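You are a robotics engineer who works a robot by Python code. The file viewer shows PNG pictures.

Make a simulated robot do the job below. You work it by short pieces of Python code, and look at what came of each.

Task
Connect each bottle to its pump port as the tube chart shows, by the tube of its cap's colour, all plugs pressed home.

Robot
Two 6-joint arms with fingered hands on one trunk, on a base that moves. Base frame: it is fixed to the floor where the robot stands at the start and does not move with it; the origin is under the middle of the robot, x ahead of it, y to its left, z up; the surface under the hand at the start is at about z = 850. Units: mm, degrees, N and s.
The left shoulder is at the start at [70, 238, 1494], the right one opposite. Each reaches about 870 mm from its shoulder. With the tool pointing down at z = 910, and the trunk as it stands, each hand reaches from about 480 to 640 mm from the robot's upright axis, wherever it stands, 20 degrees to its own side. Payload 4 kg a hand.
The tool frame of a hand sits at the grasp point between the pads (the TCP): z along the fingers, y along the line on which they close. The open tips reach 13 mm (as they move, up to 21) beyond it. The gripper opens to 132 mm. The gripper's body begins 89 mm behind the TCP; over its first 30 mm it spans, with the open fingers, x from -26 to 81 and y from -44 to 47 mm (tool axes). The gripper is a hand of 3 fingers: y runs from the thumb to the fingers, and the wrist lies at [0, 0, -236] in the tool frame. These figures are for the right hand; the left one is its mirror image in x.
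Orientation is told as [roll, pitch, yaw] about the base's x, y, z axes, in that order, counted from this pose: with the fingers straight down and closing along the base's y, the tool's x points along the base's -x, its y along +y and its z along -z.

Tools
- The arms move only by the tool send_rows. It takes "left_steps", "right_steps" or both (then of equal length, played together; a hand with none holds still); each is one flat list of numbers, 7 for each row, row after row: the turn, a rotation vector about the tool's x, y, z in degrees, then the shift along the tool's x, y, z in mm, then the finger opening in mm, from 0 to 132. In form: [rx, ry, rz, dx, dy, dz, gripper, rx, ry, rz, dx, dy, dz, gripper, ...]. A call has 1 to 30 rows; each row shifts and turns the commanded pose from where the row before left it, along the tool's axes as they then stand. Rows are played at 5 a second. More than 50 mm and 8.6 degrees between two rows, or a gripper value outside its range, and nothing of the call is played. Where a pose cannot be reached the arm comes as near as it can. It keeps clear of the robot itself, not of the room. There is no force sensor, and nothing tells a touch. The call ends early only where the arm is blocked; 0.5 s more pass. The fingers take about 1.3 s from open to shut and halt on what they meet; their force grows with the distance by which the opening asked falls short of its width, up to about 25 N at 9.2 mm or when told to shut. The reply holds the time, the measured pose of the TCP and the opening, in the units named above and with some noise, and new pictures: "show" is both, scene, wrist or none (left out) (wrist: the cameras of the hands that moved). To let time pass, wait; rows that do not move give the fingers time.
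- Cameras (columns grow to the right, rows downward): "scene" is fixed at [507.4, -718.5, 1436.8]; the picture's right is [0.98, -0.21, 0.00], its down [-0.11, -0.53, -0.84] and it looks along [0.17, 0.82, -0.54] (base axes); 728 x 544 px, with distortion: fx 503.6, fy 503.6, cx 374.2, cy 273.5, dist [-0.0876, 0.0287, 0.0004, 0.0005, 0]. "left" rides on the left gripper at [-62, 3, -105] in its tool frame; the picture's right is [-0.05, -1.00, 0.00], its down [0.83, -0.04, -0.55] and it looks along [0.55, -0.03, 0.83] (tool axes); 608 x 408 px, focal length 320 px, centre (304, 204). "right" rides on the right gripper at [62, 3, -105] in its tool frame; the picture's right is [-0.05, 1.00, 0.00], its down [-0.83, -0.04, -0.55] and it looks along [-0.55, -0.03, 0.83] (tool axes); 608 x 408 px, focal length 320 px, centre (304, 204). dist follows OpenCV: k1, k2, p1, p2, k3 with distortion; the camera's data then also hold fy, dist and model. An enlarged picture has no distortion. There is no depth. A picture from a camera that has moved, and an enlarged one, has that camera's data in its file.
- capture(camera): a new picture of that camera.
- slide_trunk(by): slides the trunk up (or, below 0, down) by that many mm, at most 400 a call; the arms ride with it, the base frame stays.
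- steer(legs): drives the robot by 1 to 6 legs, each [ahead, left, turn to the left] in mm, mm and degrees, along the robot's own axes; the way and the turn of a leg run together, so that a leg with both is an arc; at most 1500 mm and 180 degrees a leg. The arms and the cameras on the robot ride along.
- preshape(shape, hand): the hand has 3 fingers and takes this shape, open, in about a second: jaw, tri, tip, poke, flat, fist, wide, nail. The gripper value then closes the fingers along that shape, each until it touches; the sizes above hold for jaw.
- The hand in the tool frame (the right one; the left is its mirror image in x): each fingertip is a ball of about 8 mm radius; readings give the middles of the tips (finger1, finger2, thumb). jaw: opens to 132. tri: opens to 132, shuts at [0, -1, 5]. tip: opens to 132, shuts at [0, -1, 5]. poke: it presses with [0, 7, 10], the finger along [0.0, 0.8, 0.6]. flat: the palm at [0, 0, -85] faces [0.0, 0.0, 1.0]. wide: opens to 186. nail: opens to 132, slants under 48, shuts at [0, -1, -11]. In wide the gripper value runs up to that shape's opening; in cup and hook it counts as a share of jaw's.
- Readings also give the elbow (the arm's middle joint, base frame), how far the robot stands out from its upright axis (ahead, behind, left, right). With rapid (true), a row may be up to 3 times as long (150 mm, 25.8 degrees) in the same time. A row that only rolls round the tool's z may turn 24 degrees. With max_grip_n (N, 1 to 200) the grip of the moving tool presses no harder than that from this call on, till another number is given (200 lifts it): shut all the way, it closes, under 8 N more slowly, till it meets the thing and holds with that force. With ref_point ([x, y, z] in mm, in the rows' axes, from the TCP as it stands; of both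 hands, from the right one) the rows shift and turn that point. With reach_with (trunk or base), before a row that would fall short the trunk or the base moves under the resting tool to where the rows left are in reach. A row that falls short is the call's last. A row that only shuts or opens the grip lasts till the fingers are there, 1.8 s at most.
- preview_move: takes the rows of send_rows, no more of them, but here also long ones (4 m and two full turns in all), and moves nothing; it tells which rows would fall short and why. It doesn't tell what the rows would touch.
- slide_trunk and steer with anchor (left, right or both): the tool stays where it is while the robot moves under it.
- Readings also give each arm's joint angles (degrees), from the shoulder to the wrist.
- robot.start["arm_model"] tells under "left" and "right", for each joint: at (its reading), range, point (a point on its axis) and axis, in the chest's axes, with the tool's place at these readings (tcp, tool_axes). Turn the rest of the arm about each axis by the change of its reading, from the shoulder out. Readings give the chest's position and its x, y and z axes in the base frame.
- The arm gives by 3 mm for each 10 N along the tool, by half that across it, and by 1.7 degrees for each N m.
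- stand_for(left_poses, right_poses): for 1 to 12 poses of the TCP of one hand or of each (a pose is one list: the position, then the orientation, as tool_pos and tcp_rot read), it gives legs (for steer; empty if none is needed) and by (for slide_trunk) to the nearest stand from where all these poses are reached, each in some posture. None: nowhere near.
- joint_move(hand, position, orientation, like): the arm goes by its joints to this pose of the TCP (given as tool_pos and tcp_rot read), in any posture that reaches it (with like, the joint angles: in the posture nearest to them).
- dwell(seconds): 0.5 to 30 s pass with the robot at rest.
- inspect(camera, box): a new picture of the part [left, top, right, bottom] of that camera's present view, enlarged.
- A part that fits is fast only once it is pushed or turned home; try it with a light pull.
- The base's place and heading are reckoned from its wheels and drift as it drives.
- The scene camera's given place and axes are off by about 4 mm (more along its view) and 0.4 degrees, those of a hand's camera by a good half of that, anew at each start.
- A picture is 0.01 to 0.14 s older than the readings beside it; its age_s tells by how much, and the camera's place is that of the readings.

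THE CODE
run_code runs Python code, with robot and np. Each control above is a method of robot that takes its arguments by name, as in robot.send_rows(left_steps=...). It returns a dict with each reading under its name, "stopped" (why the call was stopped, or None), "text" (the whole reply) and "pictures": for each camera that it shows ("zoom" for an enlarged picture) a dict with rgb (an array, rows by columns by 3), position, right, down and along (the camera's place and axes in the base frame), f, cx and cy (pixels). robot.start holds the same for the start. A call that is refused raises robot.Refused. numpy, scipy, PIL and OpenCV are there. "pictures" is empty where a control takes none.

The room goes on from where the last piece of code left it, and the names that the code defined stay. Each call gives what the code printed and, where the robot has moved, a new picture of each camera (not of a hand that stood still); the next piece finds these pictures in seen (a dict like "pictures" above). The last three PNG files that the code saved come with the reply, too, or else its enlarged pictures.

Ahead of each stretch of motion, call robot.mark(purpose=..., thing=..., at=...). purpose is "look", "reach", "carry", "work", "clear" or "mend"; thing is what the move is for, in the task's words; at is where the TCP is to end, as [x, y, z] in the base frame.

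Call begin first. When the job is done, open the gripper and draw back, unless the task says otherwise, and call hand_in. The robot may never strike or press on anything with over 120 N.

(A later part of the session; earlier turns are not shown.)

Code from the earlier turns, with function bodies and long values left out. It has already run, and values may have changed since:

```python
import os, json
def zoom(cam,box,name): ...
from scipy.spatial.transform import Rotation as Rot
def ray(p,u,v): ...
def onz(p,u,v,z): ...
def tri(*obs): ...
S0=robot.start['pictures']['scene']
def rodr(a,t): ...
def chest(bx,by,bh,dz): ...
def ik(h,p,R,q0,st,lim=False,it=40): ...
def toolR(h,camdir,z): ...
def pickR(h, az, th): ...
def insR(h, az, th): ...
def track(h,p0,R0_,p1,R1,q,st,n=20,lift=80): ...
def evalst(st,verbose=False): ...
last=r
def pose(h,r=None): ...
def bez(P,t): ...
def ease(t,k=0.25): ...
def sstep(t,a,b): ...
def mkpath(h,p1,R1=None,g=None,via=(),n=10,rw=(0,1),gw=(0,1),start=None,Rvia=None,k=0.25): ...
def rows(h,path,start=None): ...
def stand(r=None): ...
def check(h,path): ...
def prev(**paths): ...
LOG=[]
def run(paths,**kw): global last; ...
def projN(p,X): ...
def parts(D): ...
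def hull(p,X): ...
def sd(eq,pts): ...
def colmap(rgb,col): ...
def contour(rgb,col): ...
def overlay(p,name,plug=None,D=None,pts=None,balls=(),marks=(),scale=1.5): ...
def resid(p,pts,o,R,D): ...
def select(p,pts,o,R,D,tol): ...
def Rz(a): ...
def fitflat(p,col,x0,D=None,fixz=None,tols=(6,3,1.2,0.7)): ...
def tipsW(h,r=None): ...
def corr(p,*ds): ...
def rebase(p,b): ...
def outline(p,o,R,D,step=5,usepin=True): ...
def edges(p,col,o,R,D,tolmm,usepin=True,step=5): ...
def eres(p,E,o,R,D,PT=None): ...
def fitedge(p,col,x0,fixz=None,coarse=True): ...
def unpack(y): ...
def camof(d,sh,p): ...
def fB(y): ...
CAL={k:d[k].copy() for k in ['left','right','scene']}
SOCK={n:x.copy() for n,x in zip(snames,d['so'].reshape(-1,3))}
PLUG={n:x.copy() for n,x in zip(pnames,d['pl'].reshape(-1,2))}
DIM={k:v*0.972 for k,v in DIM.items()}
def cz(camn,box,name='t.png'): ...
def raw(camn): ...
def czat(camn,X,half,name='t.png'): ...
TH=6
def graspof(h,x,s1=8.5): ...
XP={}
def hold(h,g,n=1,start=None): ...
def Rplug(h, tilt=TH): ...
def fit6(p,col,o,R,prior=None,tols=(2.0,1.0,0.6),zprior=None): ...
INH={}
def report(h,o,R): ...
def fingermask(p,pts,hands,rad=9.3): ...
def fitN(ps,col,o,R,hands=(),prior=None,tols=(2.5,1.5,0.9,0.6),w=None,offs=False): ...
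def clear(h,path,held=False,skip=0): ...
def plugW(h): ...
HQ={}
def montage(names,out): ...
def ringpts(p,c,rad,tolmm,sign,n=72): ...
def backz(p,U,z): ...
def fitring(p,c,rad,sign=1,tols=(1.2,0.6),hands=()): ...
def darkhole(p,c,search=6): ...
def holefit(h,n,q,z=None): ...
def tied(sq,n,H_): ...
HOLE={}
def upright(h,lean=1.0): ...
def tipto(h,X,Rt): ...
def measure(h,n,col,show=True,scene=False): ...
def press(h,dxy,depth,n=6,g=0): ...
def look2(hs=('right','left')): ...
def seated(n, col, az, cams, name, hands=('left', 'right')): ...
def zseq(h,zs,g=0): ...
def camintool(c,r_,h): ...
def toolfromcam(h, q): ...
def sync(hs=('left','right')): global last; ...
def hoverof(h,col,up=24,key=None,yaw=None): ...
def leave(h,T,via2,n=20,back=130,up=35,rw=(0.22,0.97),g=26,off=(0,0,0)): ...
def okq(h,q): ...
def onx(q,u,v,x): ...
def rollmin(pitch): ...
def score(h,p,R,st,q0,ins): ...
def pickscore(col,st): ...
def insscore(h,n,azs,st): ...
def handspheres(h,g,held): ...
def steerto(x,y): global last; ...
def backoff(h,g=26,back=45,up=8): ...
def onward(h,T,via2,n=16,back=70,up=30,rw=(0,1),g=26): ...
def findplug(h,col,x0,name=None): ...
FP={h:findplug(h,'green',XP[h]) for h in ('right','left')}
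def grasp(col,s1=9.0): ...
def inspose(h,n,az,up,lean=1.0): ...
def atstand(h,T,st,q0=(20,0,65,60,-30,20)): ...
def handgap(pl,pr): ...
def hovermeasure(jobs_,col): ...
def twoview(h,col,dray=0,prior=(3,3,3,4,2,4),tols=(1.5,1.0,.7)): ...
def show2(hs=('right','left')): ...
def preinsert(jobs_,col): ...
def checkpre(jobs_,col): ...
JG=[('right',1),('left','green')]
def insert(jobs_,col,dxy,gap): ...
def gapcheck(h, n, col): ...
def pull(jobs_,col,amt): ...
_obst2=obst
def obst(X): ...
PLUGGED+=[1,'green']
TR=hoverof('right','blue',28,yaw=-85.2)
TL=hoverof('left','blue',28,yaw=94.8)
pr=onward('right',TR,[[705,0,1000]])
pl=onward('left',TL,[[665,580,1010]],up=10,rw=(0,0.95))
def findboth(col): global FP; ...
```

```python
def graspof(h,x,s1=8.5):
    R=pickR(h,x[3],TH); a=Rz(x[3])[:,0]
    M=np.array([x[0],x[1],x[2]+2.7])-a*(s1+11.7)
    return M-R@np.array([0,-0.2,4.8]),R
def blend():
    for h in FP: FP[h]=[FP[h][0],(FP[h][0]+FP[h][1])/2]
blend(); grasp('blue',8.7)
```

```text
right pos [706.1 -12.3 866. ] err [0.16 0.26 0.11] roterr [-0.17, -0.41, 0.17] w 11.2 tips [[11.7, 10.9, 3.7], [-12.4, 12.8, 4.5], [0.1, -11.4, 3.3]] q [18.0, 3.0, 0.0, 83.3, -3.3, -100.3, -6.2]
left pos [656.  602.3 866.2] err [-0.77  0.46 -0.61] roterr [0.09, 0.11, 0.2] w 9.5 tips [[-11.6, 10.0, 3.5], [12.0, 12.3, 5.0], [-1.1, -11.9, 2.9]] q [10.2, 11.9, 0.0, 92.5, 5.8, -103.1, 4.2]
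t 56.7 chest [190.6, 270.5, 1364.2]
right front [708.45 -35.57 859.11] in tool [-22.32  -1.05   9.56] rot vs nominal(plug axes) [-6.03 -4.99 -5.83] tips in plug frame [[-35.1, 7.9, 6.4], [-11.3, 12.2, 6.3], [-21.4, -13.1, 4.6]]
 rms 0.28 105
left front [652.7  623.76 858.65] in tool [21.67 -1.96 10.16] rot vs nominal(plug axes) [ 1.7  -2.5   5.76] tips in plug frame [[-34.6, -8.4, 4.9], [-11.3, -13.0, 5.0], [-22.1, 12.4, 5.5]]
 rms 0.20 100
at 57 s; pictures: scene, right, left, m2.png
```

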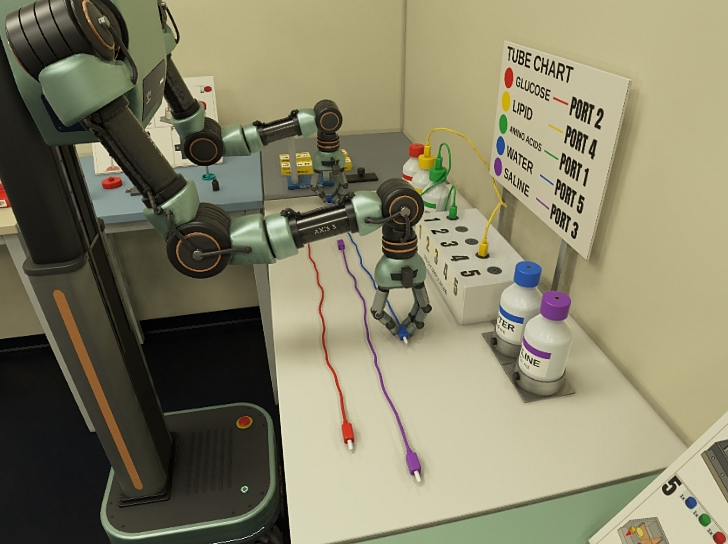

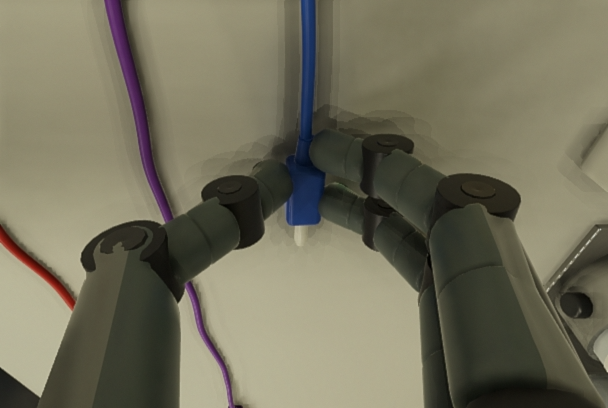

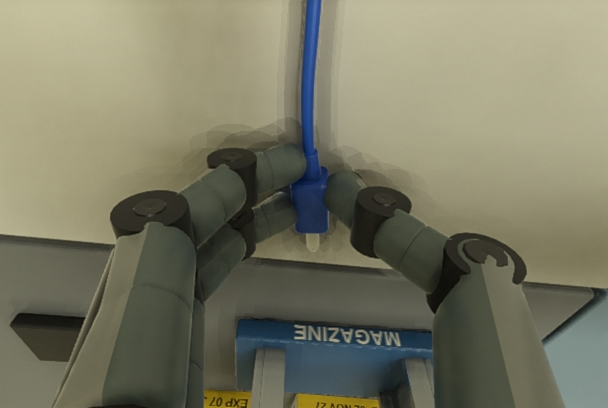

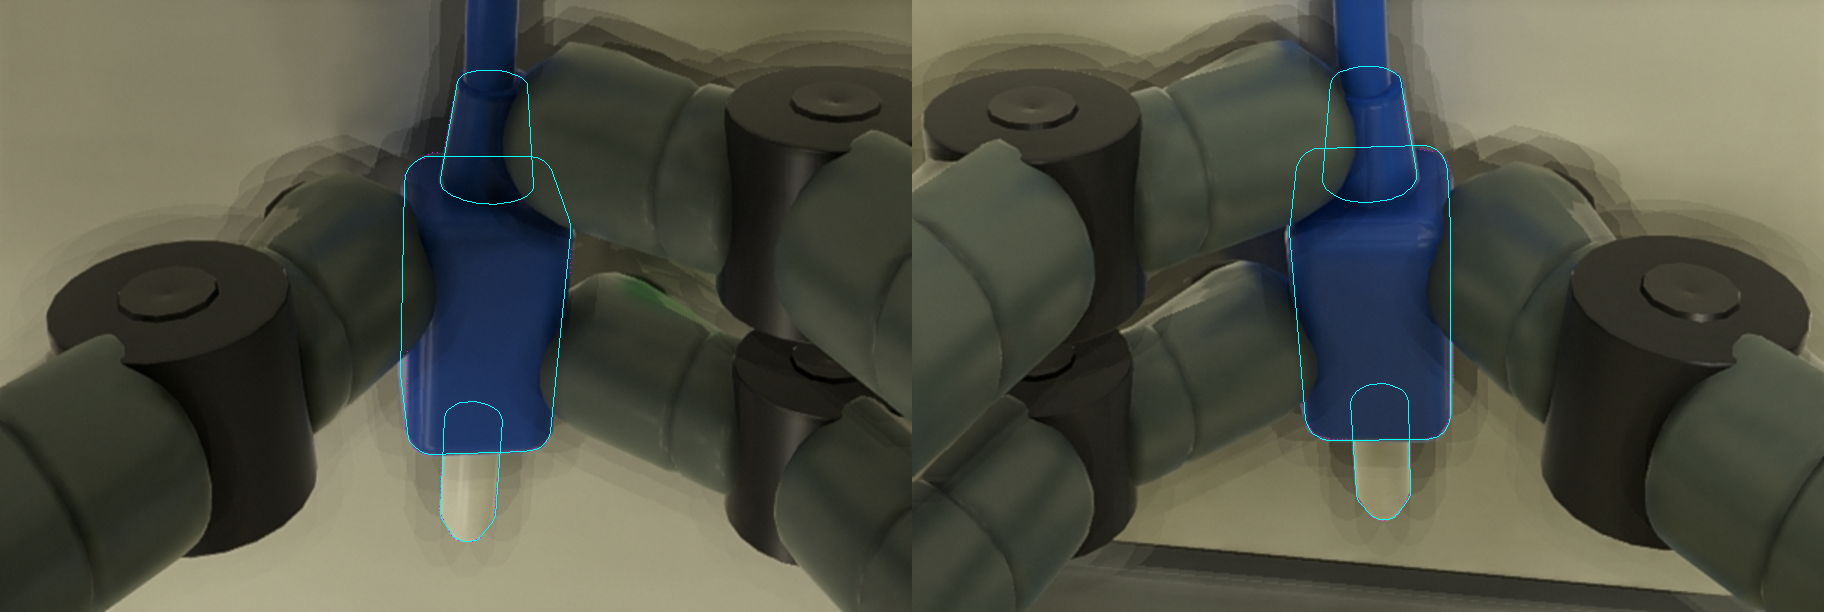

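```python
INH['right']=(np.array([-21.8,-1.0,8.8]),Rplug('right')@Rot.from_rotvec(np.radians([-6,-3.5,-5.8])).as_matrix())
INH['left']=(np.array([21.0,-1.9,9.2]),INH['left'][1])
for az in (-20,-23,-26,-29):
    T=inspose('left',5,az,0); print(az,end=' '); clear('left',[(T[0],T[1],10)]); print('   open 21',end=' '); clear('left',[(T[0],T[1],21)])
TL=inspose('left',5,-24,36); TR=inspose('right','blue',30,36)
def minscore(h,T,st,q0=(20,0,65,60,-30,20)):
    return min(score(h,T[0]+[0,0,dz],T[1],st,q0,True)[0] for dz in (0,-25,-45))
ys=[-100,-80,-60,-40,-20,0,20]
print(ys)
for x,dz in [(130,-130),(150,-130),(170,-130),(190,-130),(150,-100),(150,-170)]:
    print(x,dz,[(round(minscore('left',TL,(x,y,0,dz))),round(minscore('right',TR,(x,y,0,dz))),round(pickscore('purple',(x,y,0,dz)))) for y in ys])
```

```text
-20 left clear {'pump': (2.3, 0), 'plug4': (7.5, 0), 'tube4': (14.5, 0)}
   open 21 left clear {'pump': (2.9, 0), 'plug4': (2.4, 0), 'tube4': (9.8, 0)}
-23 left clear {'pump': (2.3, 0), 'plug4': (4.9, 0), 'tube4': (12.1, 0)}
   open 21 left clear {'pump': (2.9, 0), 'plug4': (0.2, 0), 'tube4': (7.4, 0)}
-26 left clear {'pump': (2.3, 0), 'plug4': (2.4, 0), 'tube4': (9.6, 0)}
   open 21 left clear {'pump': (2.9, 0), 'plug4': (-2.1, 0), 'tube4': (5.0, 0)}
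-29 left clear {'pump': (2.3, 0), 'plug4': (-0.0, 0), 'tube4': (6.9, 0)}
   open 21 left clear {'pump': (2.9, 0), 'plug4': (-4.8, 0), 'tube4': (2.6, 0)}
[-100, -80, -60, -40, -20, 0, 20]
130 -130 [(5, -4, -1), (4, -2, 2), (4, 1, 5), (3, 3, 8), (1, 5, 8), (-1, 8, 8), (-2, 9, 8)]
150 -130 [(5, -6, -3), (4, -4, 1), (3, -2, 4), (1, 1, 6), (-1, 3, 6), (-3, 6, 6), (-5, 9, 6)]
170 -130 [(5, -9, -3), (4, -6, 0), (2, -4, 3), (0, -1, 5), (-3, 2, 5), (-5, 5, 5), (-7, 7, 5)]
190 -130 [(5, -10, -4), (4, -8, -1), (2, -5, 3), (-1, -2, 4), (-3, 1, 4), (-6, 4, 4), (-8, 7, 4)]
150 -100 [(6, -5, -2), (5, -3, 1), (4, -1, 4), (2, 1, 7), (0, 4, 10), (-1, 6, 11), (-3, 9, 12)]
150 -170 [(5, -7, -3), (4, -5, 0), (2, -2, 0), (0, 0, 0), (-2, 3, 0), (-5, 6, 0), (-7, 9, 0)]
at 57 s; pictures: none, as the robot has not moved
```

```python
TL=inspose('left',5,-23,36); TR=inspose('right','blue',30,36)
ST=(125,-38,0,-130); b=last['robot x, y, heading']; sh=np.array([ST[0]-b[0],ST[1]-b[1],0])
atstand('left',TL,ST); atstand('right',TR,ST)
WR=(TR[0]+[-35,-8,18],TR[1]); WL=(np.array([790,TL[0][1]+28-sh[1],1030]),TL[1])
pr=mkpath('right',*WR,0,via=[[700,-10,1000],[760,-90,1100]],n=20,rw=(0.17,1))
pl=mkpath('left',*WL,0,via=[[660,580,990],[740,430,1040]],n=20,rw=(0.14,1))
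clear('right',pr,True,2); clear('left',pl,True,2); prev(left=pl,right=pr); handgap(pl,pr)
q=np.array([20,20,70,100,-40,0.])
for u in np.linspace(0,1,6):
    s_,q=score('right',WR[0],WR[1],(b[0]+sh[0]*u,b[1]+sh[1]*u,0,-130),q,True); print(round(s_,1),q)
mid=[(WL[0]+sh*u,WL[1],0) for u in np.linspace(0,1,12)]; clear('left',mid,True); handgap(mid,[(*WR,0)]*12)
```

```text
left at (125, -38, 0, -130) scores [1.9, 3.6, 4.7] [ 30.88  -7.89  38.55 125.7  -21.98 -52.06] tilt 4.5
right at (125, -38, 0, -130) scores [3.5, 4.3, 4.6] [ 27.74  -7.64  57.51  84.21 -25.41  -8.59] tilt 3.5
right clear {'table': (19.5, 2)}
left clear {'table': (20.3, 2)}
left q [ -5.9  -10.75 101.2   58.21 -26.63  15.48] margin 6.2 err 0.000 dq 8 minpitch 27 maxrot 7.1 maxstep 23.1
right q [ 10.59  37.34  79.19 117.78 -36.32   2.53] margin 6.6 err 0.000 dq 12 minpitch 36 maxrot 7.5 maxstep 21.4
every row is in reach
left fingertips at the last pose, as now bent (base frame): [[797.0, 370.0, 1042.0], [798.0, 374.0, 1018.0], [786.0, 351.0, 1027.0]]
right fingertips at the last pose, as now bent (base frame): [[861.0, -105.0, 1105.0], [863.0, -109.0, 1082.0], [849.0, -87.0, 1091.0]]
hands gap 399 span [615, 614, 611, 607, 600, 591, 581, 571]
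14.4 [ 10.92  36.98  79.07 117.19 -36.57   2.78]
12.7 [ 11.84  28.91  84.07 101.76 -33.99  11.79]
12.4 [ 13.4   19.61  86.7   86.42 -33.59  19.02]
12.6 [ 15.25   9.78  87.03  73.42 -33.9   22.82]
9.0 [ 17.33   0.13  85.1   63.33 -33.5   23.37]
1.0 [ 19.79  -8.7   80.82  56.05 -31.49  21.64]
left clear {}
hands gap 138 span [471, 445, 419, 393, 367, 342, 317, 293]
at 57 s; pictures: scene
```

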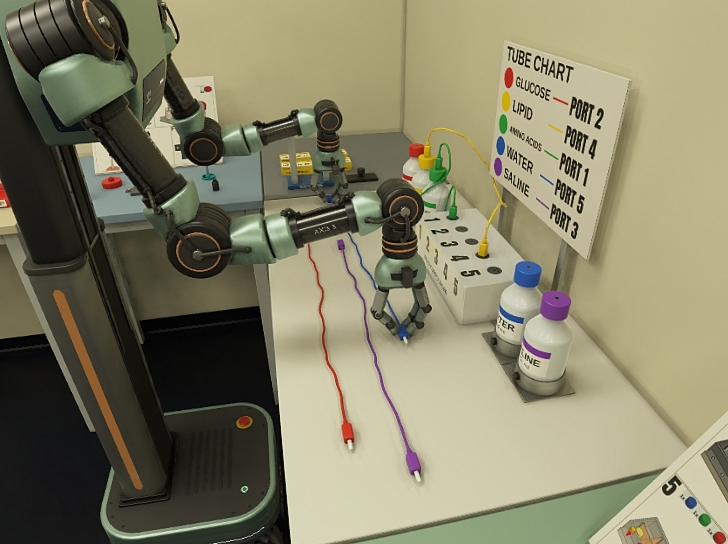

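```python
WR=(TR[0]+[-35,-22,16],TR[1]); WL=(np.array([800,TL[0][1]+58-sh[1],1025]),TL[1])
pr=mkpath('right',*WR,0,via=[[700,-10,1000],[760,-95,1100]],n=20,rw=(0.17,1))
pl=mkpath('left',*WL,0,via=[[660,580,990],[740,440,1040]],n=20,rw=(0.14,1))
clear('right',pr,True,2); clear('left',pl,True,2); prev(left=pl,right=pr); handgap(pl,pr)
robot.mark(purpose='carry',thing='blue tube to port 5 and the water bottle',at=TR[0].tolist())
r=run(dict(left=pl,right=pr))
```

```text
right clear {'table': (19.7, 2)}
left clear {'table': (19.3, 2)}
left q [ -4.02  -4.57  99.14  63.27 -25.37  16.58] margin 6.6 err 0.000 dq 8 minpitch 25 maxrot 7.1 maxstep 21.9
right q [ 11.23  38.39  76.72 120.61 -37.81   0.16] margin 6.5 err 0.000 dq 12 minpitch 38 maxrot 7.5 maxstep 21.6
every row is in reach
left fingertips at the last pose, as now bent (base frame): [[806.0, 400.0, 1037.0], [807.0, 404.0, 1013.0], [796.0, 381.0, 1023.0]]
right fingertips at the last pose, as now bent (base frame): [[861.0, -119.0, 1103.0], [863.0, -123.0, 1079.0], [849.0, -101.0, 1089.0]]
hands gap 400 span [615, 614, 612, 608, 602, 595, 587, 580]
left pos [ 798.5  393.9 1024.6] err [-1.5   0.67 -0.4 ] roterr [-0.15, 0.16, -0.14] w 9.6 tips [[-11.6, 10.0, 3.5], [12.0, 12.3, 5.0], [-1.0, -11.5, 2.7]] q [-4.5, -4.4, 0.0, 100.0, 62.9, -25.4, 17.2]
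right pos [ 853.3 -112.3 1090.7] err [-0.49  1.23 -0.44] roterr [-0.03, -0.01, -0.25] w 11.1 tips [[11.7, 10.9, 3.7], [-12.4, 12.8, 4.5], [0.1, -11.4, 3.3]] q [10.8, 38.4, 0.0, 77.7, 120.6, -37.2, 0.4]
t 61.7 chest [190.3, 268.1, 1364.3]
at 62 s; pictures: scene, right, left
```

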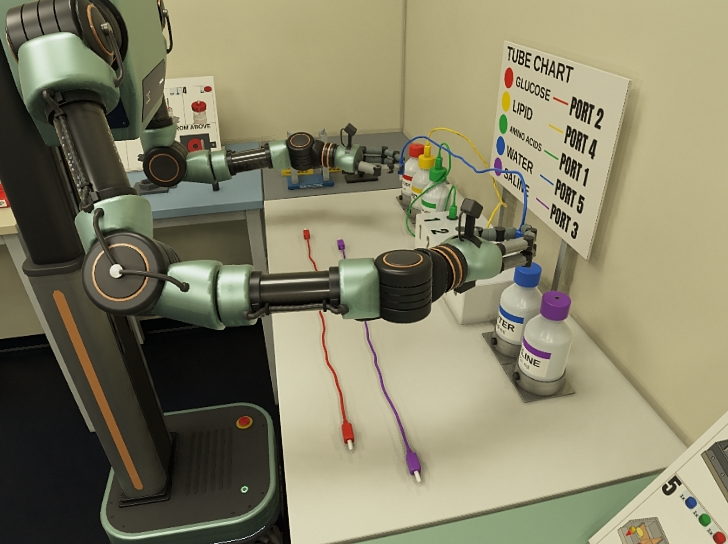

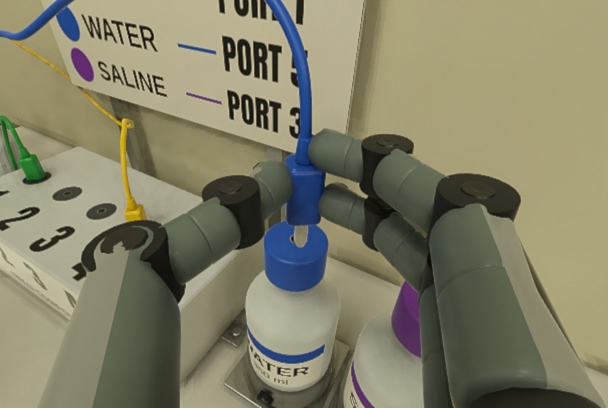

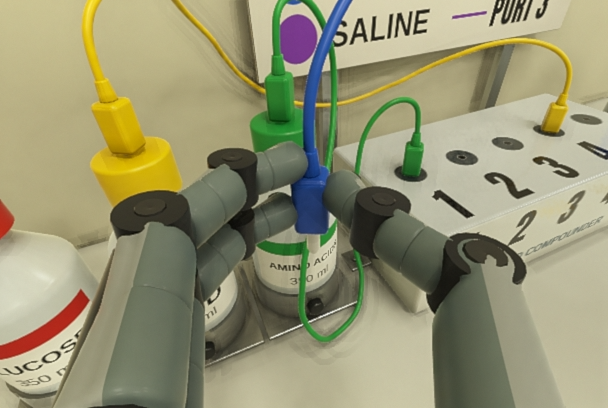

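```python
def steerto(x,y,**kw):
    global last
    b=last['robot x, y, heading']; v=Rz(-b[2])@[x-b[0],y-b[1],0]
    r=robot.steer(legs=[[float(v[0]),float(v[1]),0]],**kw); last=r; LOG.append(r); print('stopped',r['stopped'],'t',r['t'],'base',r['robot x, y, heading'],r['left_tool_pos'],r['right_tool_pos'],r['right_joint angles']); return r
r=steerto(125,-38,anchor='right'); sync()
```

```text
stopped None t 68.6 base [125.7, -36.1, 0.2] [738.2, 88.5, 1024.3] [853.6, -110.0, 1091.3] [19.4, -6.9, 0.0, 81.7, 57.6, -31.7, 21.8]
at 69 s; pictures: scene, left
```

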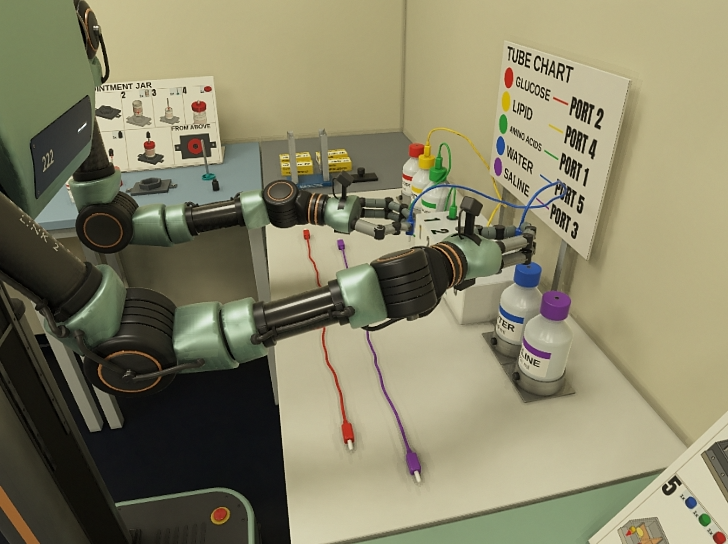

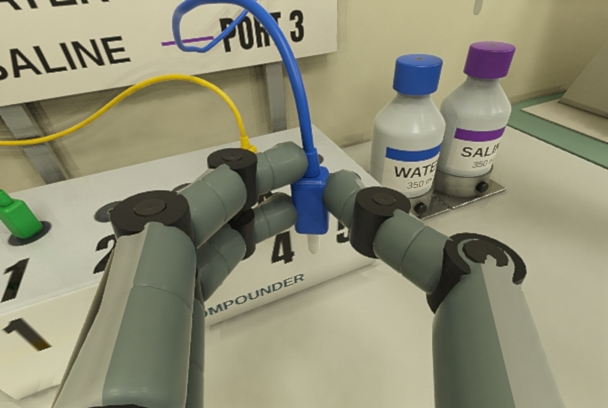

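```python
q=czat('left',SOCK['blue']+[0,-45,0],60,'a.png'); overlay(q,'a.png',marks=[SOCK['blue'],SOCK['purple']])
for n in ('blue','purple'): print('left sees',n,darkhole(q,SOCK[n],9)-SOCK[n])
q=czat('left',(SOCK[1]+SOCK[4])/2+[0,0,15],110,'b.png'); overlay(q,'b.png',marks=[SOCK[k] for k in (1,2,3,4,5)]+[SOCK[k]+[0,0,37.3] for k in (1,4)])
q=czat('right',SOCK['blue'],40,'c.png'); overlay(q,'c.png',marks=[SOCK['blue']]); print('right sees',darkhole(q,SOCK['blue'],9)-SOCK['blue'])
```

```text
left sees blue [ 4.5 -6.9  0. ]
left sees purple [ 5.1 -9.   0. ]
right sees [9.  2.4 0. ]
at 69 s; pictures: a.png, b.png, c.png
```

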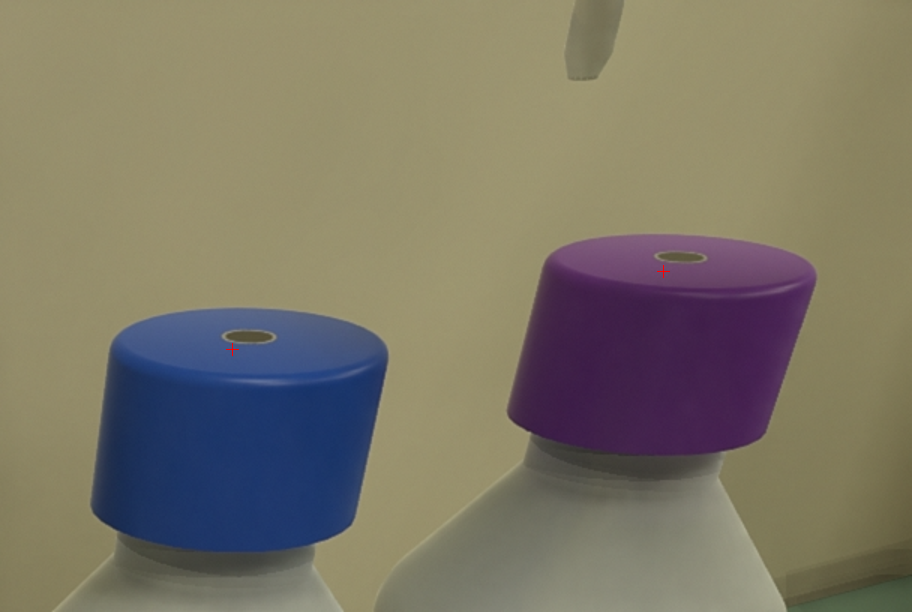

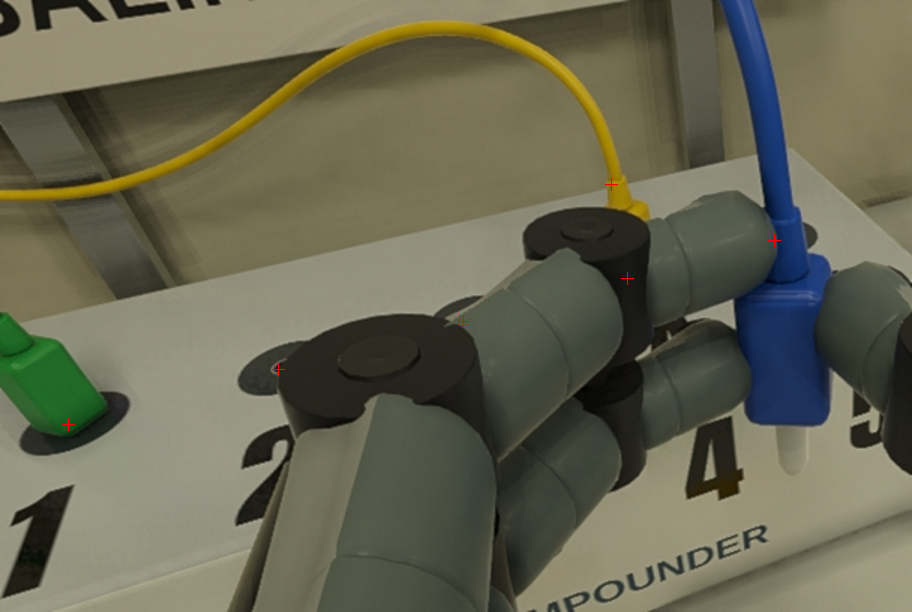

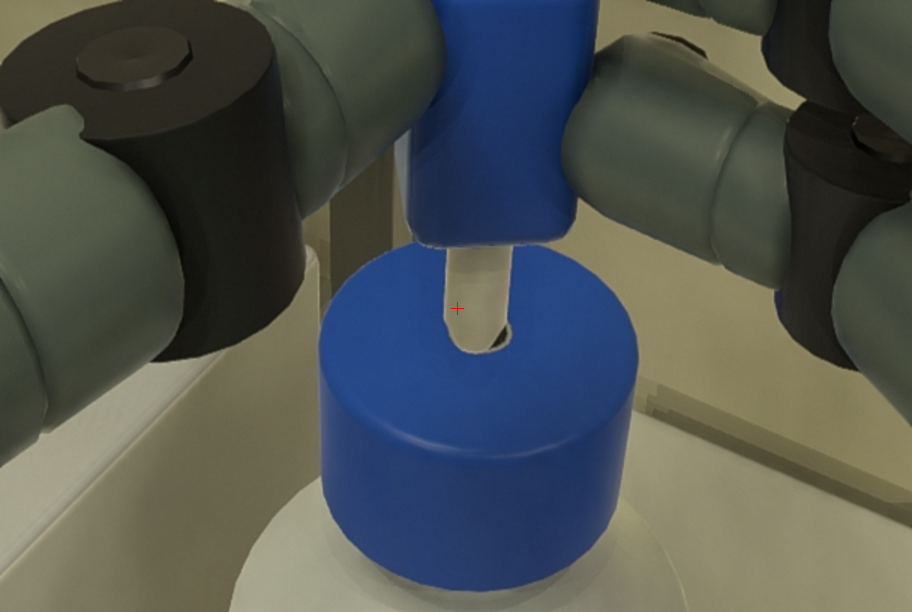

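```python
WOFF=np.zeros(3)
def shiftmap(dx,dy):
    v=np.array([dx,dy,0.]); WOFF[:]+=v
    for k in SOCK: SOCK[k]=SOCK[k]+v
    for k in PLUG: PLUG[k]=PLUG[k]+v[:2]
def _sc(camn,q):
    if camn=='scene': q['position']=q['position']+WOFF
    return q
def cz(camn,box,name='t.png'): return _sc(camn,corr(zoom(camn,[int(b) for b in box],name),CAL[camn]))
def raw(camn): return _sc(camn,corr(robot.capture(camera=camn)['pictures'][camn],CAL[camn]))
shiftmap(-2,-4)
TL=inspose('left',5,-23,36); TR=inspose('right','blue',30,36)
pl=mkpath('left',*TL,0,via=[TL[0]+[-70,22,14]],n=9); pr=mkpath('right',*TR,0,via=[TR[0]+[-12,-7,12]],n=9)
clear('right',pr,True); clear('left',pl,True); prev(left=pl,right=pr); handgap(pl,pr)
```

```text
right clear {'blue': (20.0, 8)}
left clear {'pump': (20.0, 8), 'plug4': (6.2, 8), 'tube4': (10.9, 8)}
left q [ 25.91  -9.64  54.77  94.2  -17.52 -20.67] margin 13.4 err 0.000 dq 9 minpitch 18 maxrot 0.1 maxstep 24.4
right q [ 25.96  -7.51  68.46  66.45 -27.83  11.23] margin 15.5 err 0.000 dq 2 minpitch 28 maxrot 0.0 maxstep 5.9
every row is in reach
left fingertips at the last pose, as now bent (base frame): [[894.0, 29.0, 1010.0], [895.0, 33.0, 986.0], [885.0, 11.0, 995.0]]
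right fingertips at the last pose, as now bent (base frame): [[895.0, -103.0, 1089.0], [897.0, -107.0, 1065.0], [883.0, -85.0, 1074.0]]
hands gap 91 span [236, 224, 207, 190, 175, 161, 150, 144]
at 69 s; pictures: scene
```

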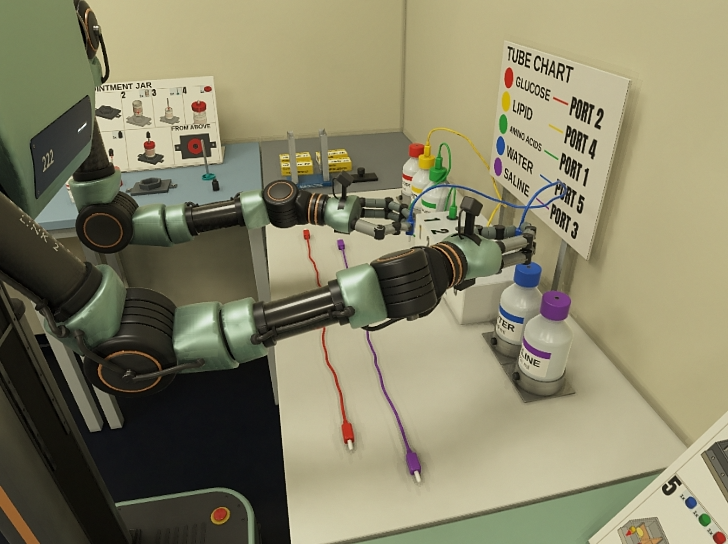

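```python
robot.mark(purpose='carry',thing='blue tube to port 5 and the water bottle',at=TL[0].tolist())
r=run(dict(left=pl,right=pr)); sync()
JB=[('right','blue'),('left',5)]
hovermeasure(JB,'blue')
```

```text
left pos [888.   24.6 995.7] err [ 1.81  0.47 -3.31] roterr [0.32, -0.04, 0.04] w 9.7 tips [[-11.6, 10.0, 3.5], [12.0, 12.3, 5.0], [-1.0, -11.5, 2.7]] q [25.9, -9.5, 0.0, 55.0, 94.3, -17.6, -21.0]
right pos [ 885.3  -98.1 1075.7] err [-1.49 -2.57  0.56] roterr [-0.03, -0.04, -0.24] w 11.1 tips [[11.7, 10.9, 3.7], [-12.4, 12.8, 4.5], [0.1, -11.4, 3.3]] q [25.6, -7.7, 0.0, 69.7, 65.4, -28.0, 12.2]
t 71.5 chest [130.5, -36.7, 1365.2]
 hole blue [ 895.07  -94.46 1016.85] rad 3.47 N 72
right one view: moved [ 0.04 -0.04  0.01] [-0.75 -0.05 -0.28] tip-hole [-1.73 -1.85 21.25] hole [ 894.99  -94.5  1016.96]
right front [ 893.6   -96.21 1053.76] in tool [-21.83  -1.04   8.78] rot vs nominal(plug axes) [-6.75 -3.52 -6.1 ] tips in plug frame [[-34.7, 7.9, 4.8], [-11.0, 12.2, 5.5], [-20.9, -13.0, 3.1]]
 hole 5 [893.41  24.03 941.28] rad 13.90 N 72
left one view: moved [ 0.57  0.18 -0.01] [ 3.12 -0.96  0.62] tip-hole [-0.18 -2.13 17.8 ] hole [893.89  23.84 940.65]
left front [894.25  21.55 973.98] in tool [21.55 -2.13  9.23] rot vs nominal(plug axes) [ 4.85 -3.31  6.43] tips in plug frame [[-34.5, -8.0, 5.1], [-11.2, -12.9, 5.0], [-21.6, 12.3, 4.5]]
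at 72 s; pictures: scene, right, left, m2.png, m.png
```

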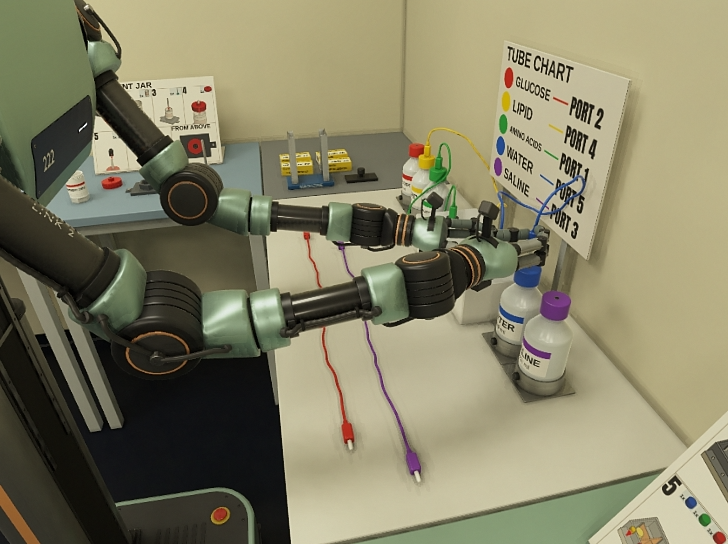

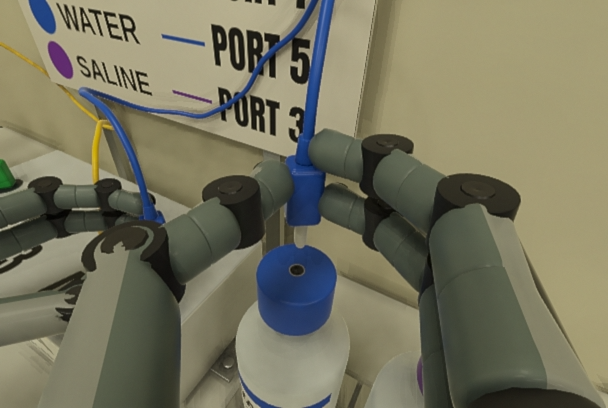

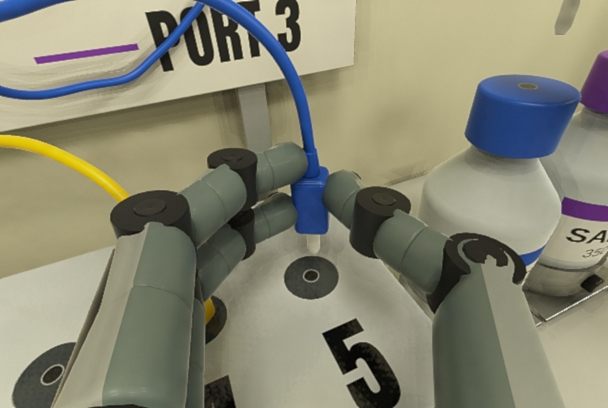

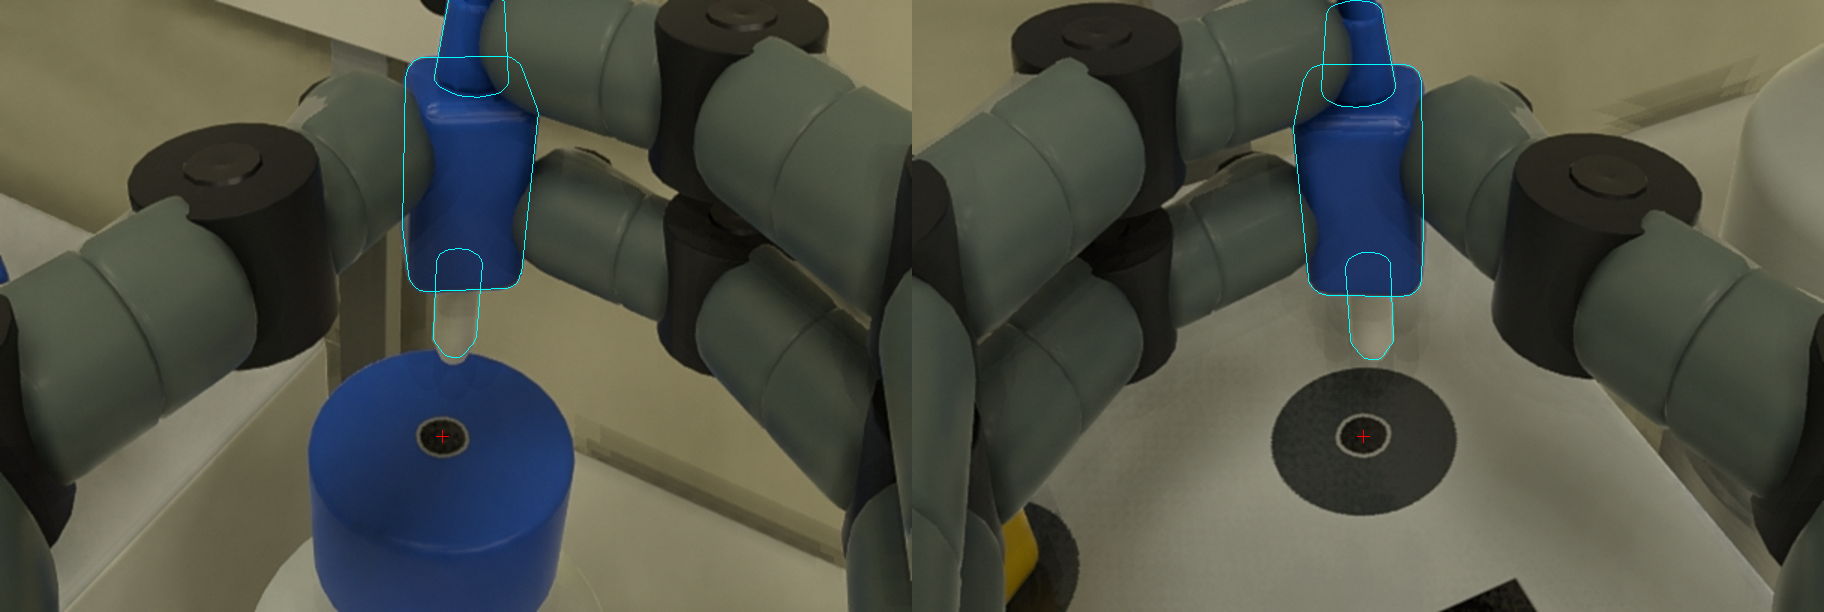

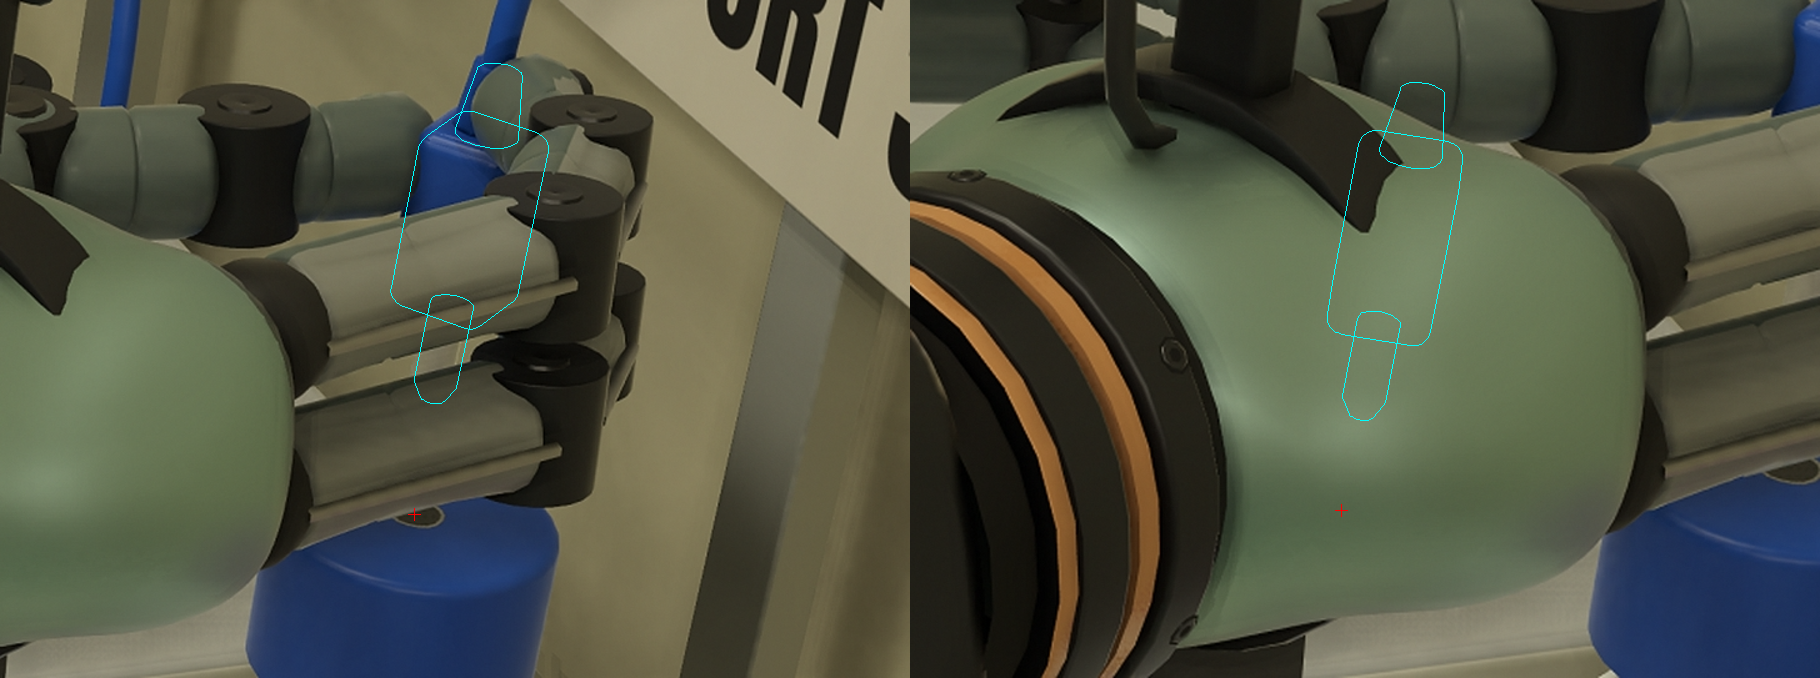

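```python
DIM['P']=16.1; DIM['ch']=3.0
INH['left']=(np.array([21.2,-2.1,8.8]),Rplug('left')@Rot.from_rotvec(np.radians([4.8,-3.0,6.4])).as_matrix())
preinsert(JB,'blue')
q=czat('left',SOCK['blue']+[0,0,8],25,'a.png')
```

```text
right clear {'purple': (12.7, 0), 'blue': (3.5, 0)}
right tilt 3.3 roll 5.9
left clear {'pump': (2.4, 0), 'plug4': (2.6, 0), 'tube4': (10.0, 0)}
left tilt 3.9 roll 6.3
right pos [ 887.5  -96.3 1058.2] err [-0.65  0.68 -0.15] roterr [-0.06, 0.15, -0.1] w 11.1 tips [[11.7, 10.9, 3.7], [-12.4, 12.8, 4.5], [0.1, -11.4, 3.3]] q [26.0, -7.6, 0.0, 65.8, 71.7, -26.7, 5.3]
left pos [887.3  25.7 980.3] err [-0.04 -0.61 -1.29] roterr [-0.12, 0.22, -0.01] w 9.7 tips [[-11.6, 10.0, 3.5], [12.0, 12.3, 5.0], [-1.0, -11.5, 2.7]] q [26.7, -9.0, 0.0, 50.7, 106.7, -18.6, -33.4]
t 72.6 chest [130.6, -36.7, 1365.2]
right hole [ 892.31  -94.96 1016.96] shift [-2.68 -0.46  0.  ] rad 3.44 58 tip-hole [2.   0.32 1.63]
left hole [893.99  23.71 940.65] shift [ 0.1  -0.13  0.  ] rad 3.52 55 tip-hole [-1.25 -0.54  2.77]
at 73 s; pictures: scene, right, left, m2.png, m.png, a.png
```

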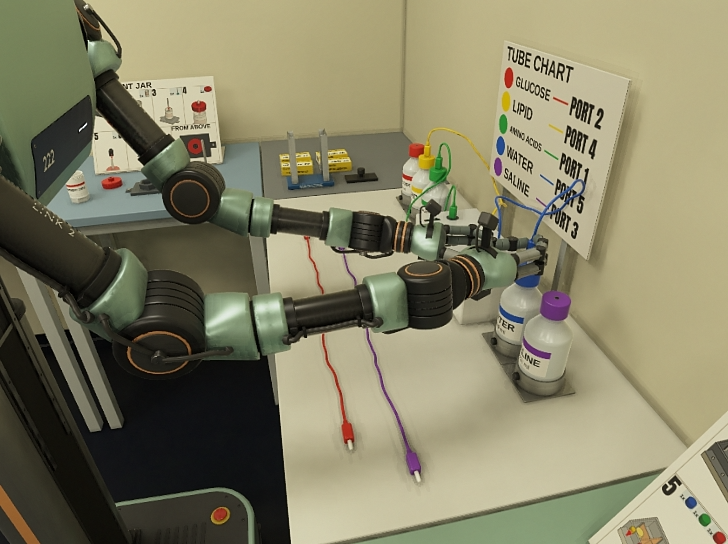

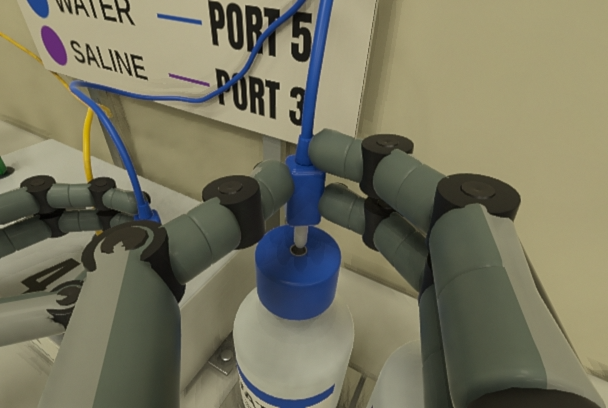

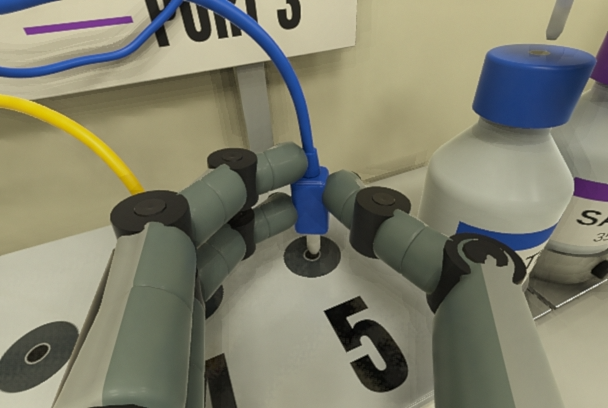

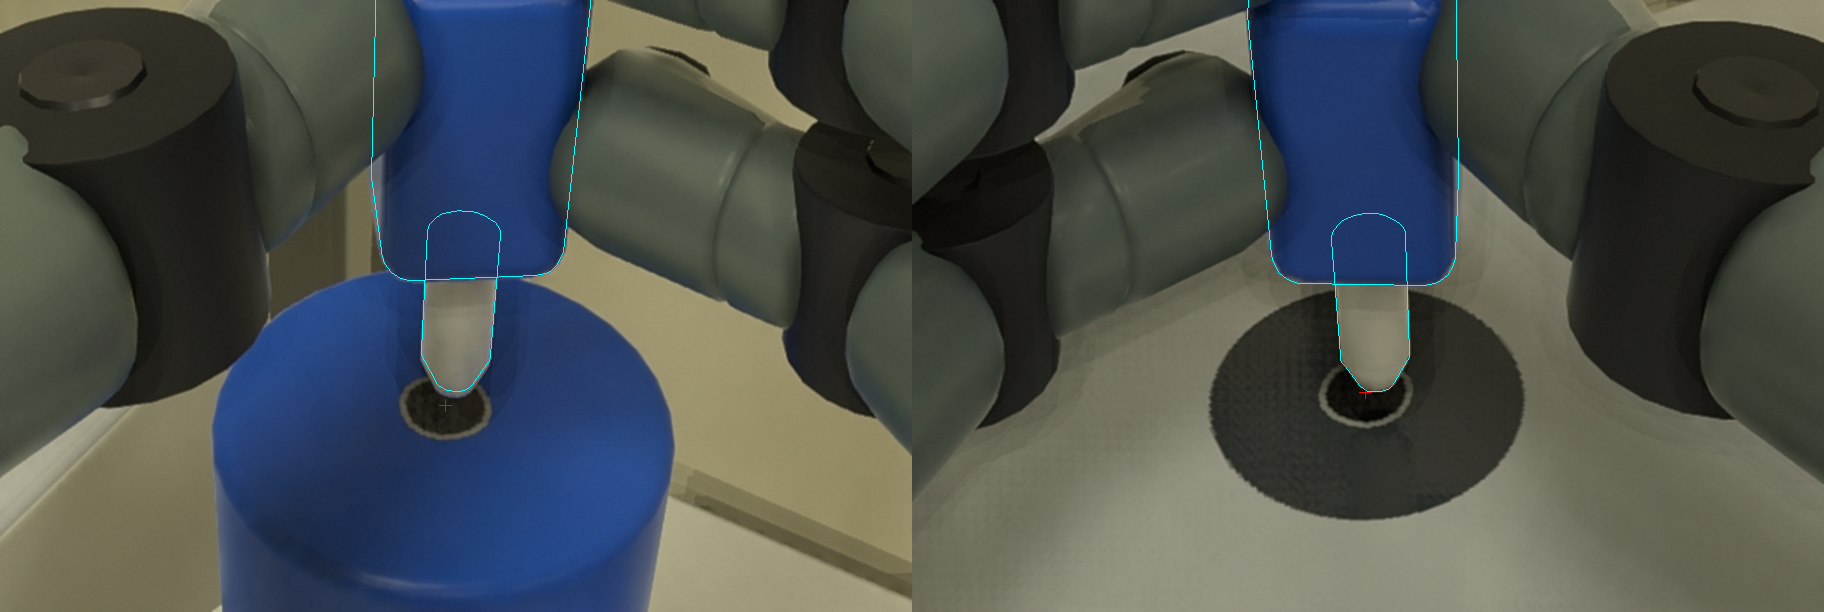

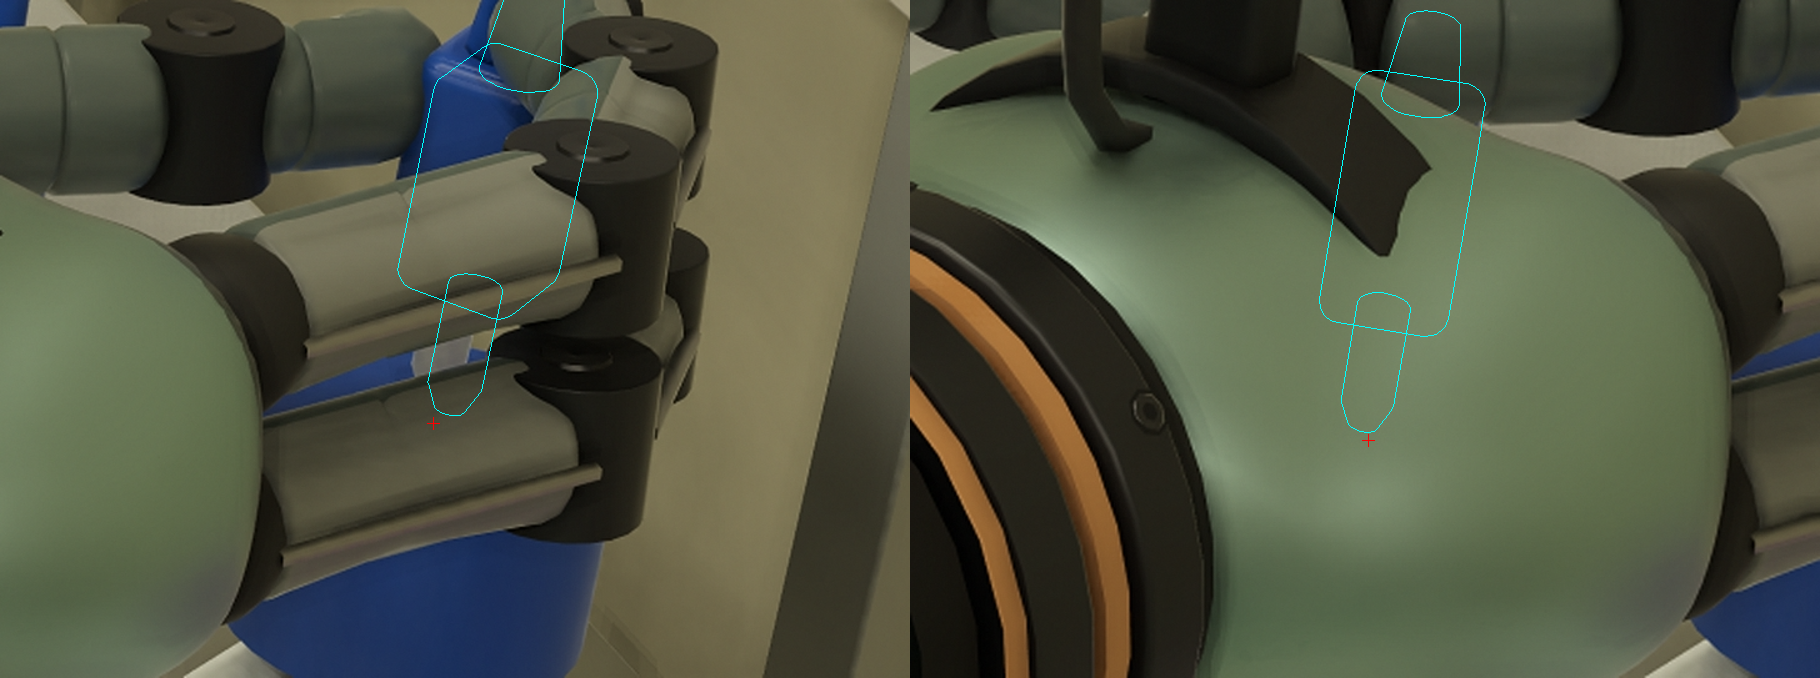

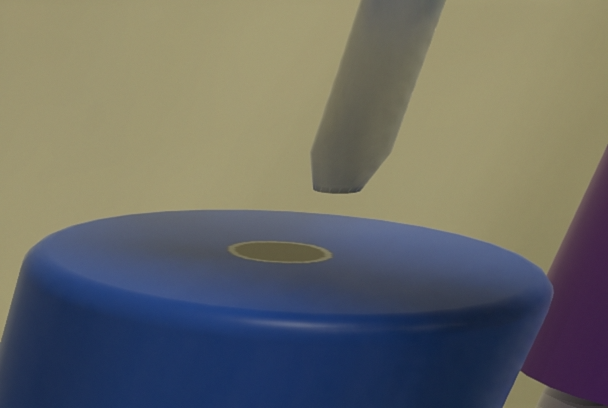

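```python
def tiedtri(q1,X1,H1,q2,tipuv,holeuv):
    # q1 sees the tip along the ray through X1 and the hole at H1; q2 is shifted so that its hole ray passes through H1
    o,dh=ray(q2,*holeuv); v=H1-o; off=v-dh*(v@dh); q2=dict(q2); q2['position']=q2['position']+off
    X,e=tri((q1,*projN(q1,[X1])[0]),(q2,*tipuv)); return X-H1,e
o,R=plugW('right'); print('right',tiedtri(HQ['right'],o+R[:,0]*16.3,HOLE['right'],q,(337,189),(280,251)))
ql=HQ['left']; c,rad,N,_=fitring(ql,HOLE['left'],14,1,(1.2,.5),['left']); Hl=ql['position']+(c-ql['position'])*13.97/rad
o,R=plugW('left'); print('left',c,rad,N,'tip-hole',o+R[:,0]*16.1-Hl)
```

```text
right (array([-1.87, -1.66,  5.46]), array([0.16, 0.16]))
left [893.63  23.84 940.65] 13.911487924733555 66 tip-hole [-1.31 -0.5   3.25]
at 73 s; pictures: none, as the robot has not moved
```

```python
o,R=plugW('left'); q2=czat('right',o+[0,10,15],50,'t.png'); overlay(q2,'a.png',(o,R),marks=[Hl,Hl+SOCK[4]-SOCK[5]],balls=[(t,8.3) for t in tipsW('left')])
o1,R1,E,rms=fitN([ql],'blue',o,R,['left'],tols=(1.0,.6,.5),prior=[5,5,5,4,1,4]); print(R.T@(o1-o),np.degrees(Rot.from_matrix(R.T@R1).as_rotvec()),rms,'tip-hole',o1+R1[:,0]*16.1-Hl)
o,R=plugW('right'); o1,R1,E,rms=fitN([HQ['right']],'blue',o,R,['right'],tols=(1.0,.6,.5),prior=[5,5,5,4,1,4]); print(R.T@(o1-o),np.degrees(Rot.from_matrix(R.T@R1).as_rotvec()),rms); os.remove('t.png')
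```

```text
[ 1.09 -0.21 -1.28] [-0.78 -0.68  0.61] 0.091241607464557 tip-hole [-0.35 -0.98  2.14]
[ 0.16  0.3  -0.1 ] [ 6.61 -2.9  -1.41] 0.2336593988425652
at 73 s; pictures: a.png
```

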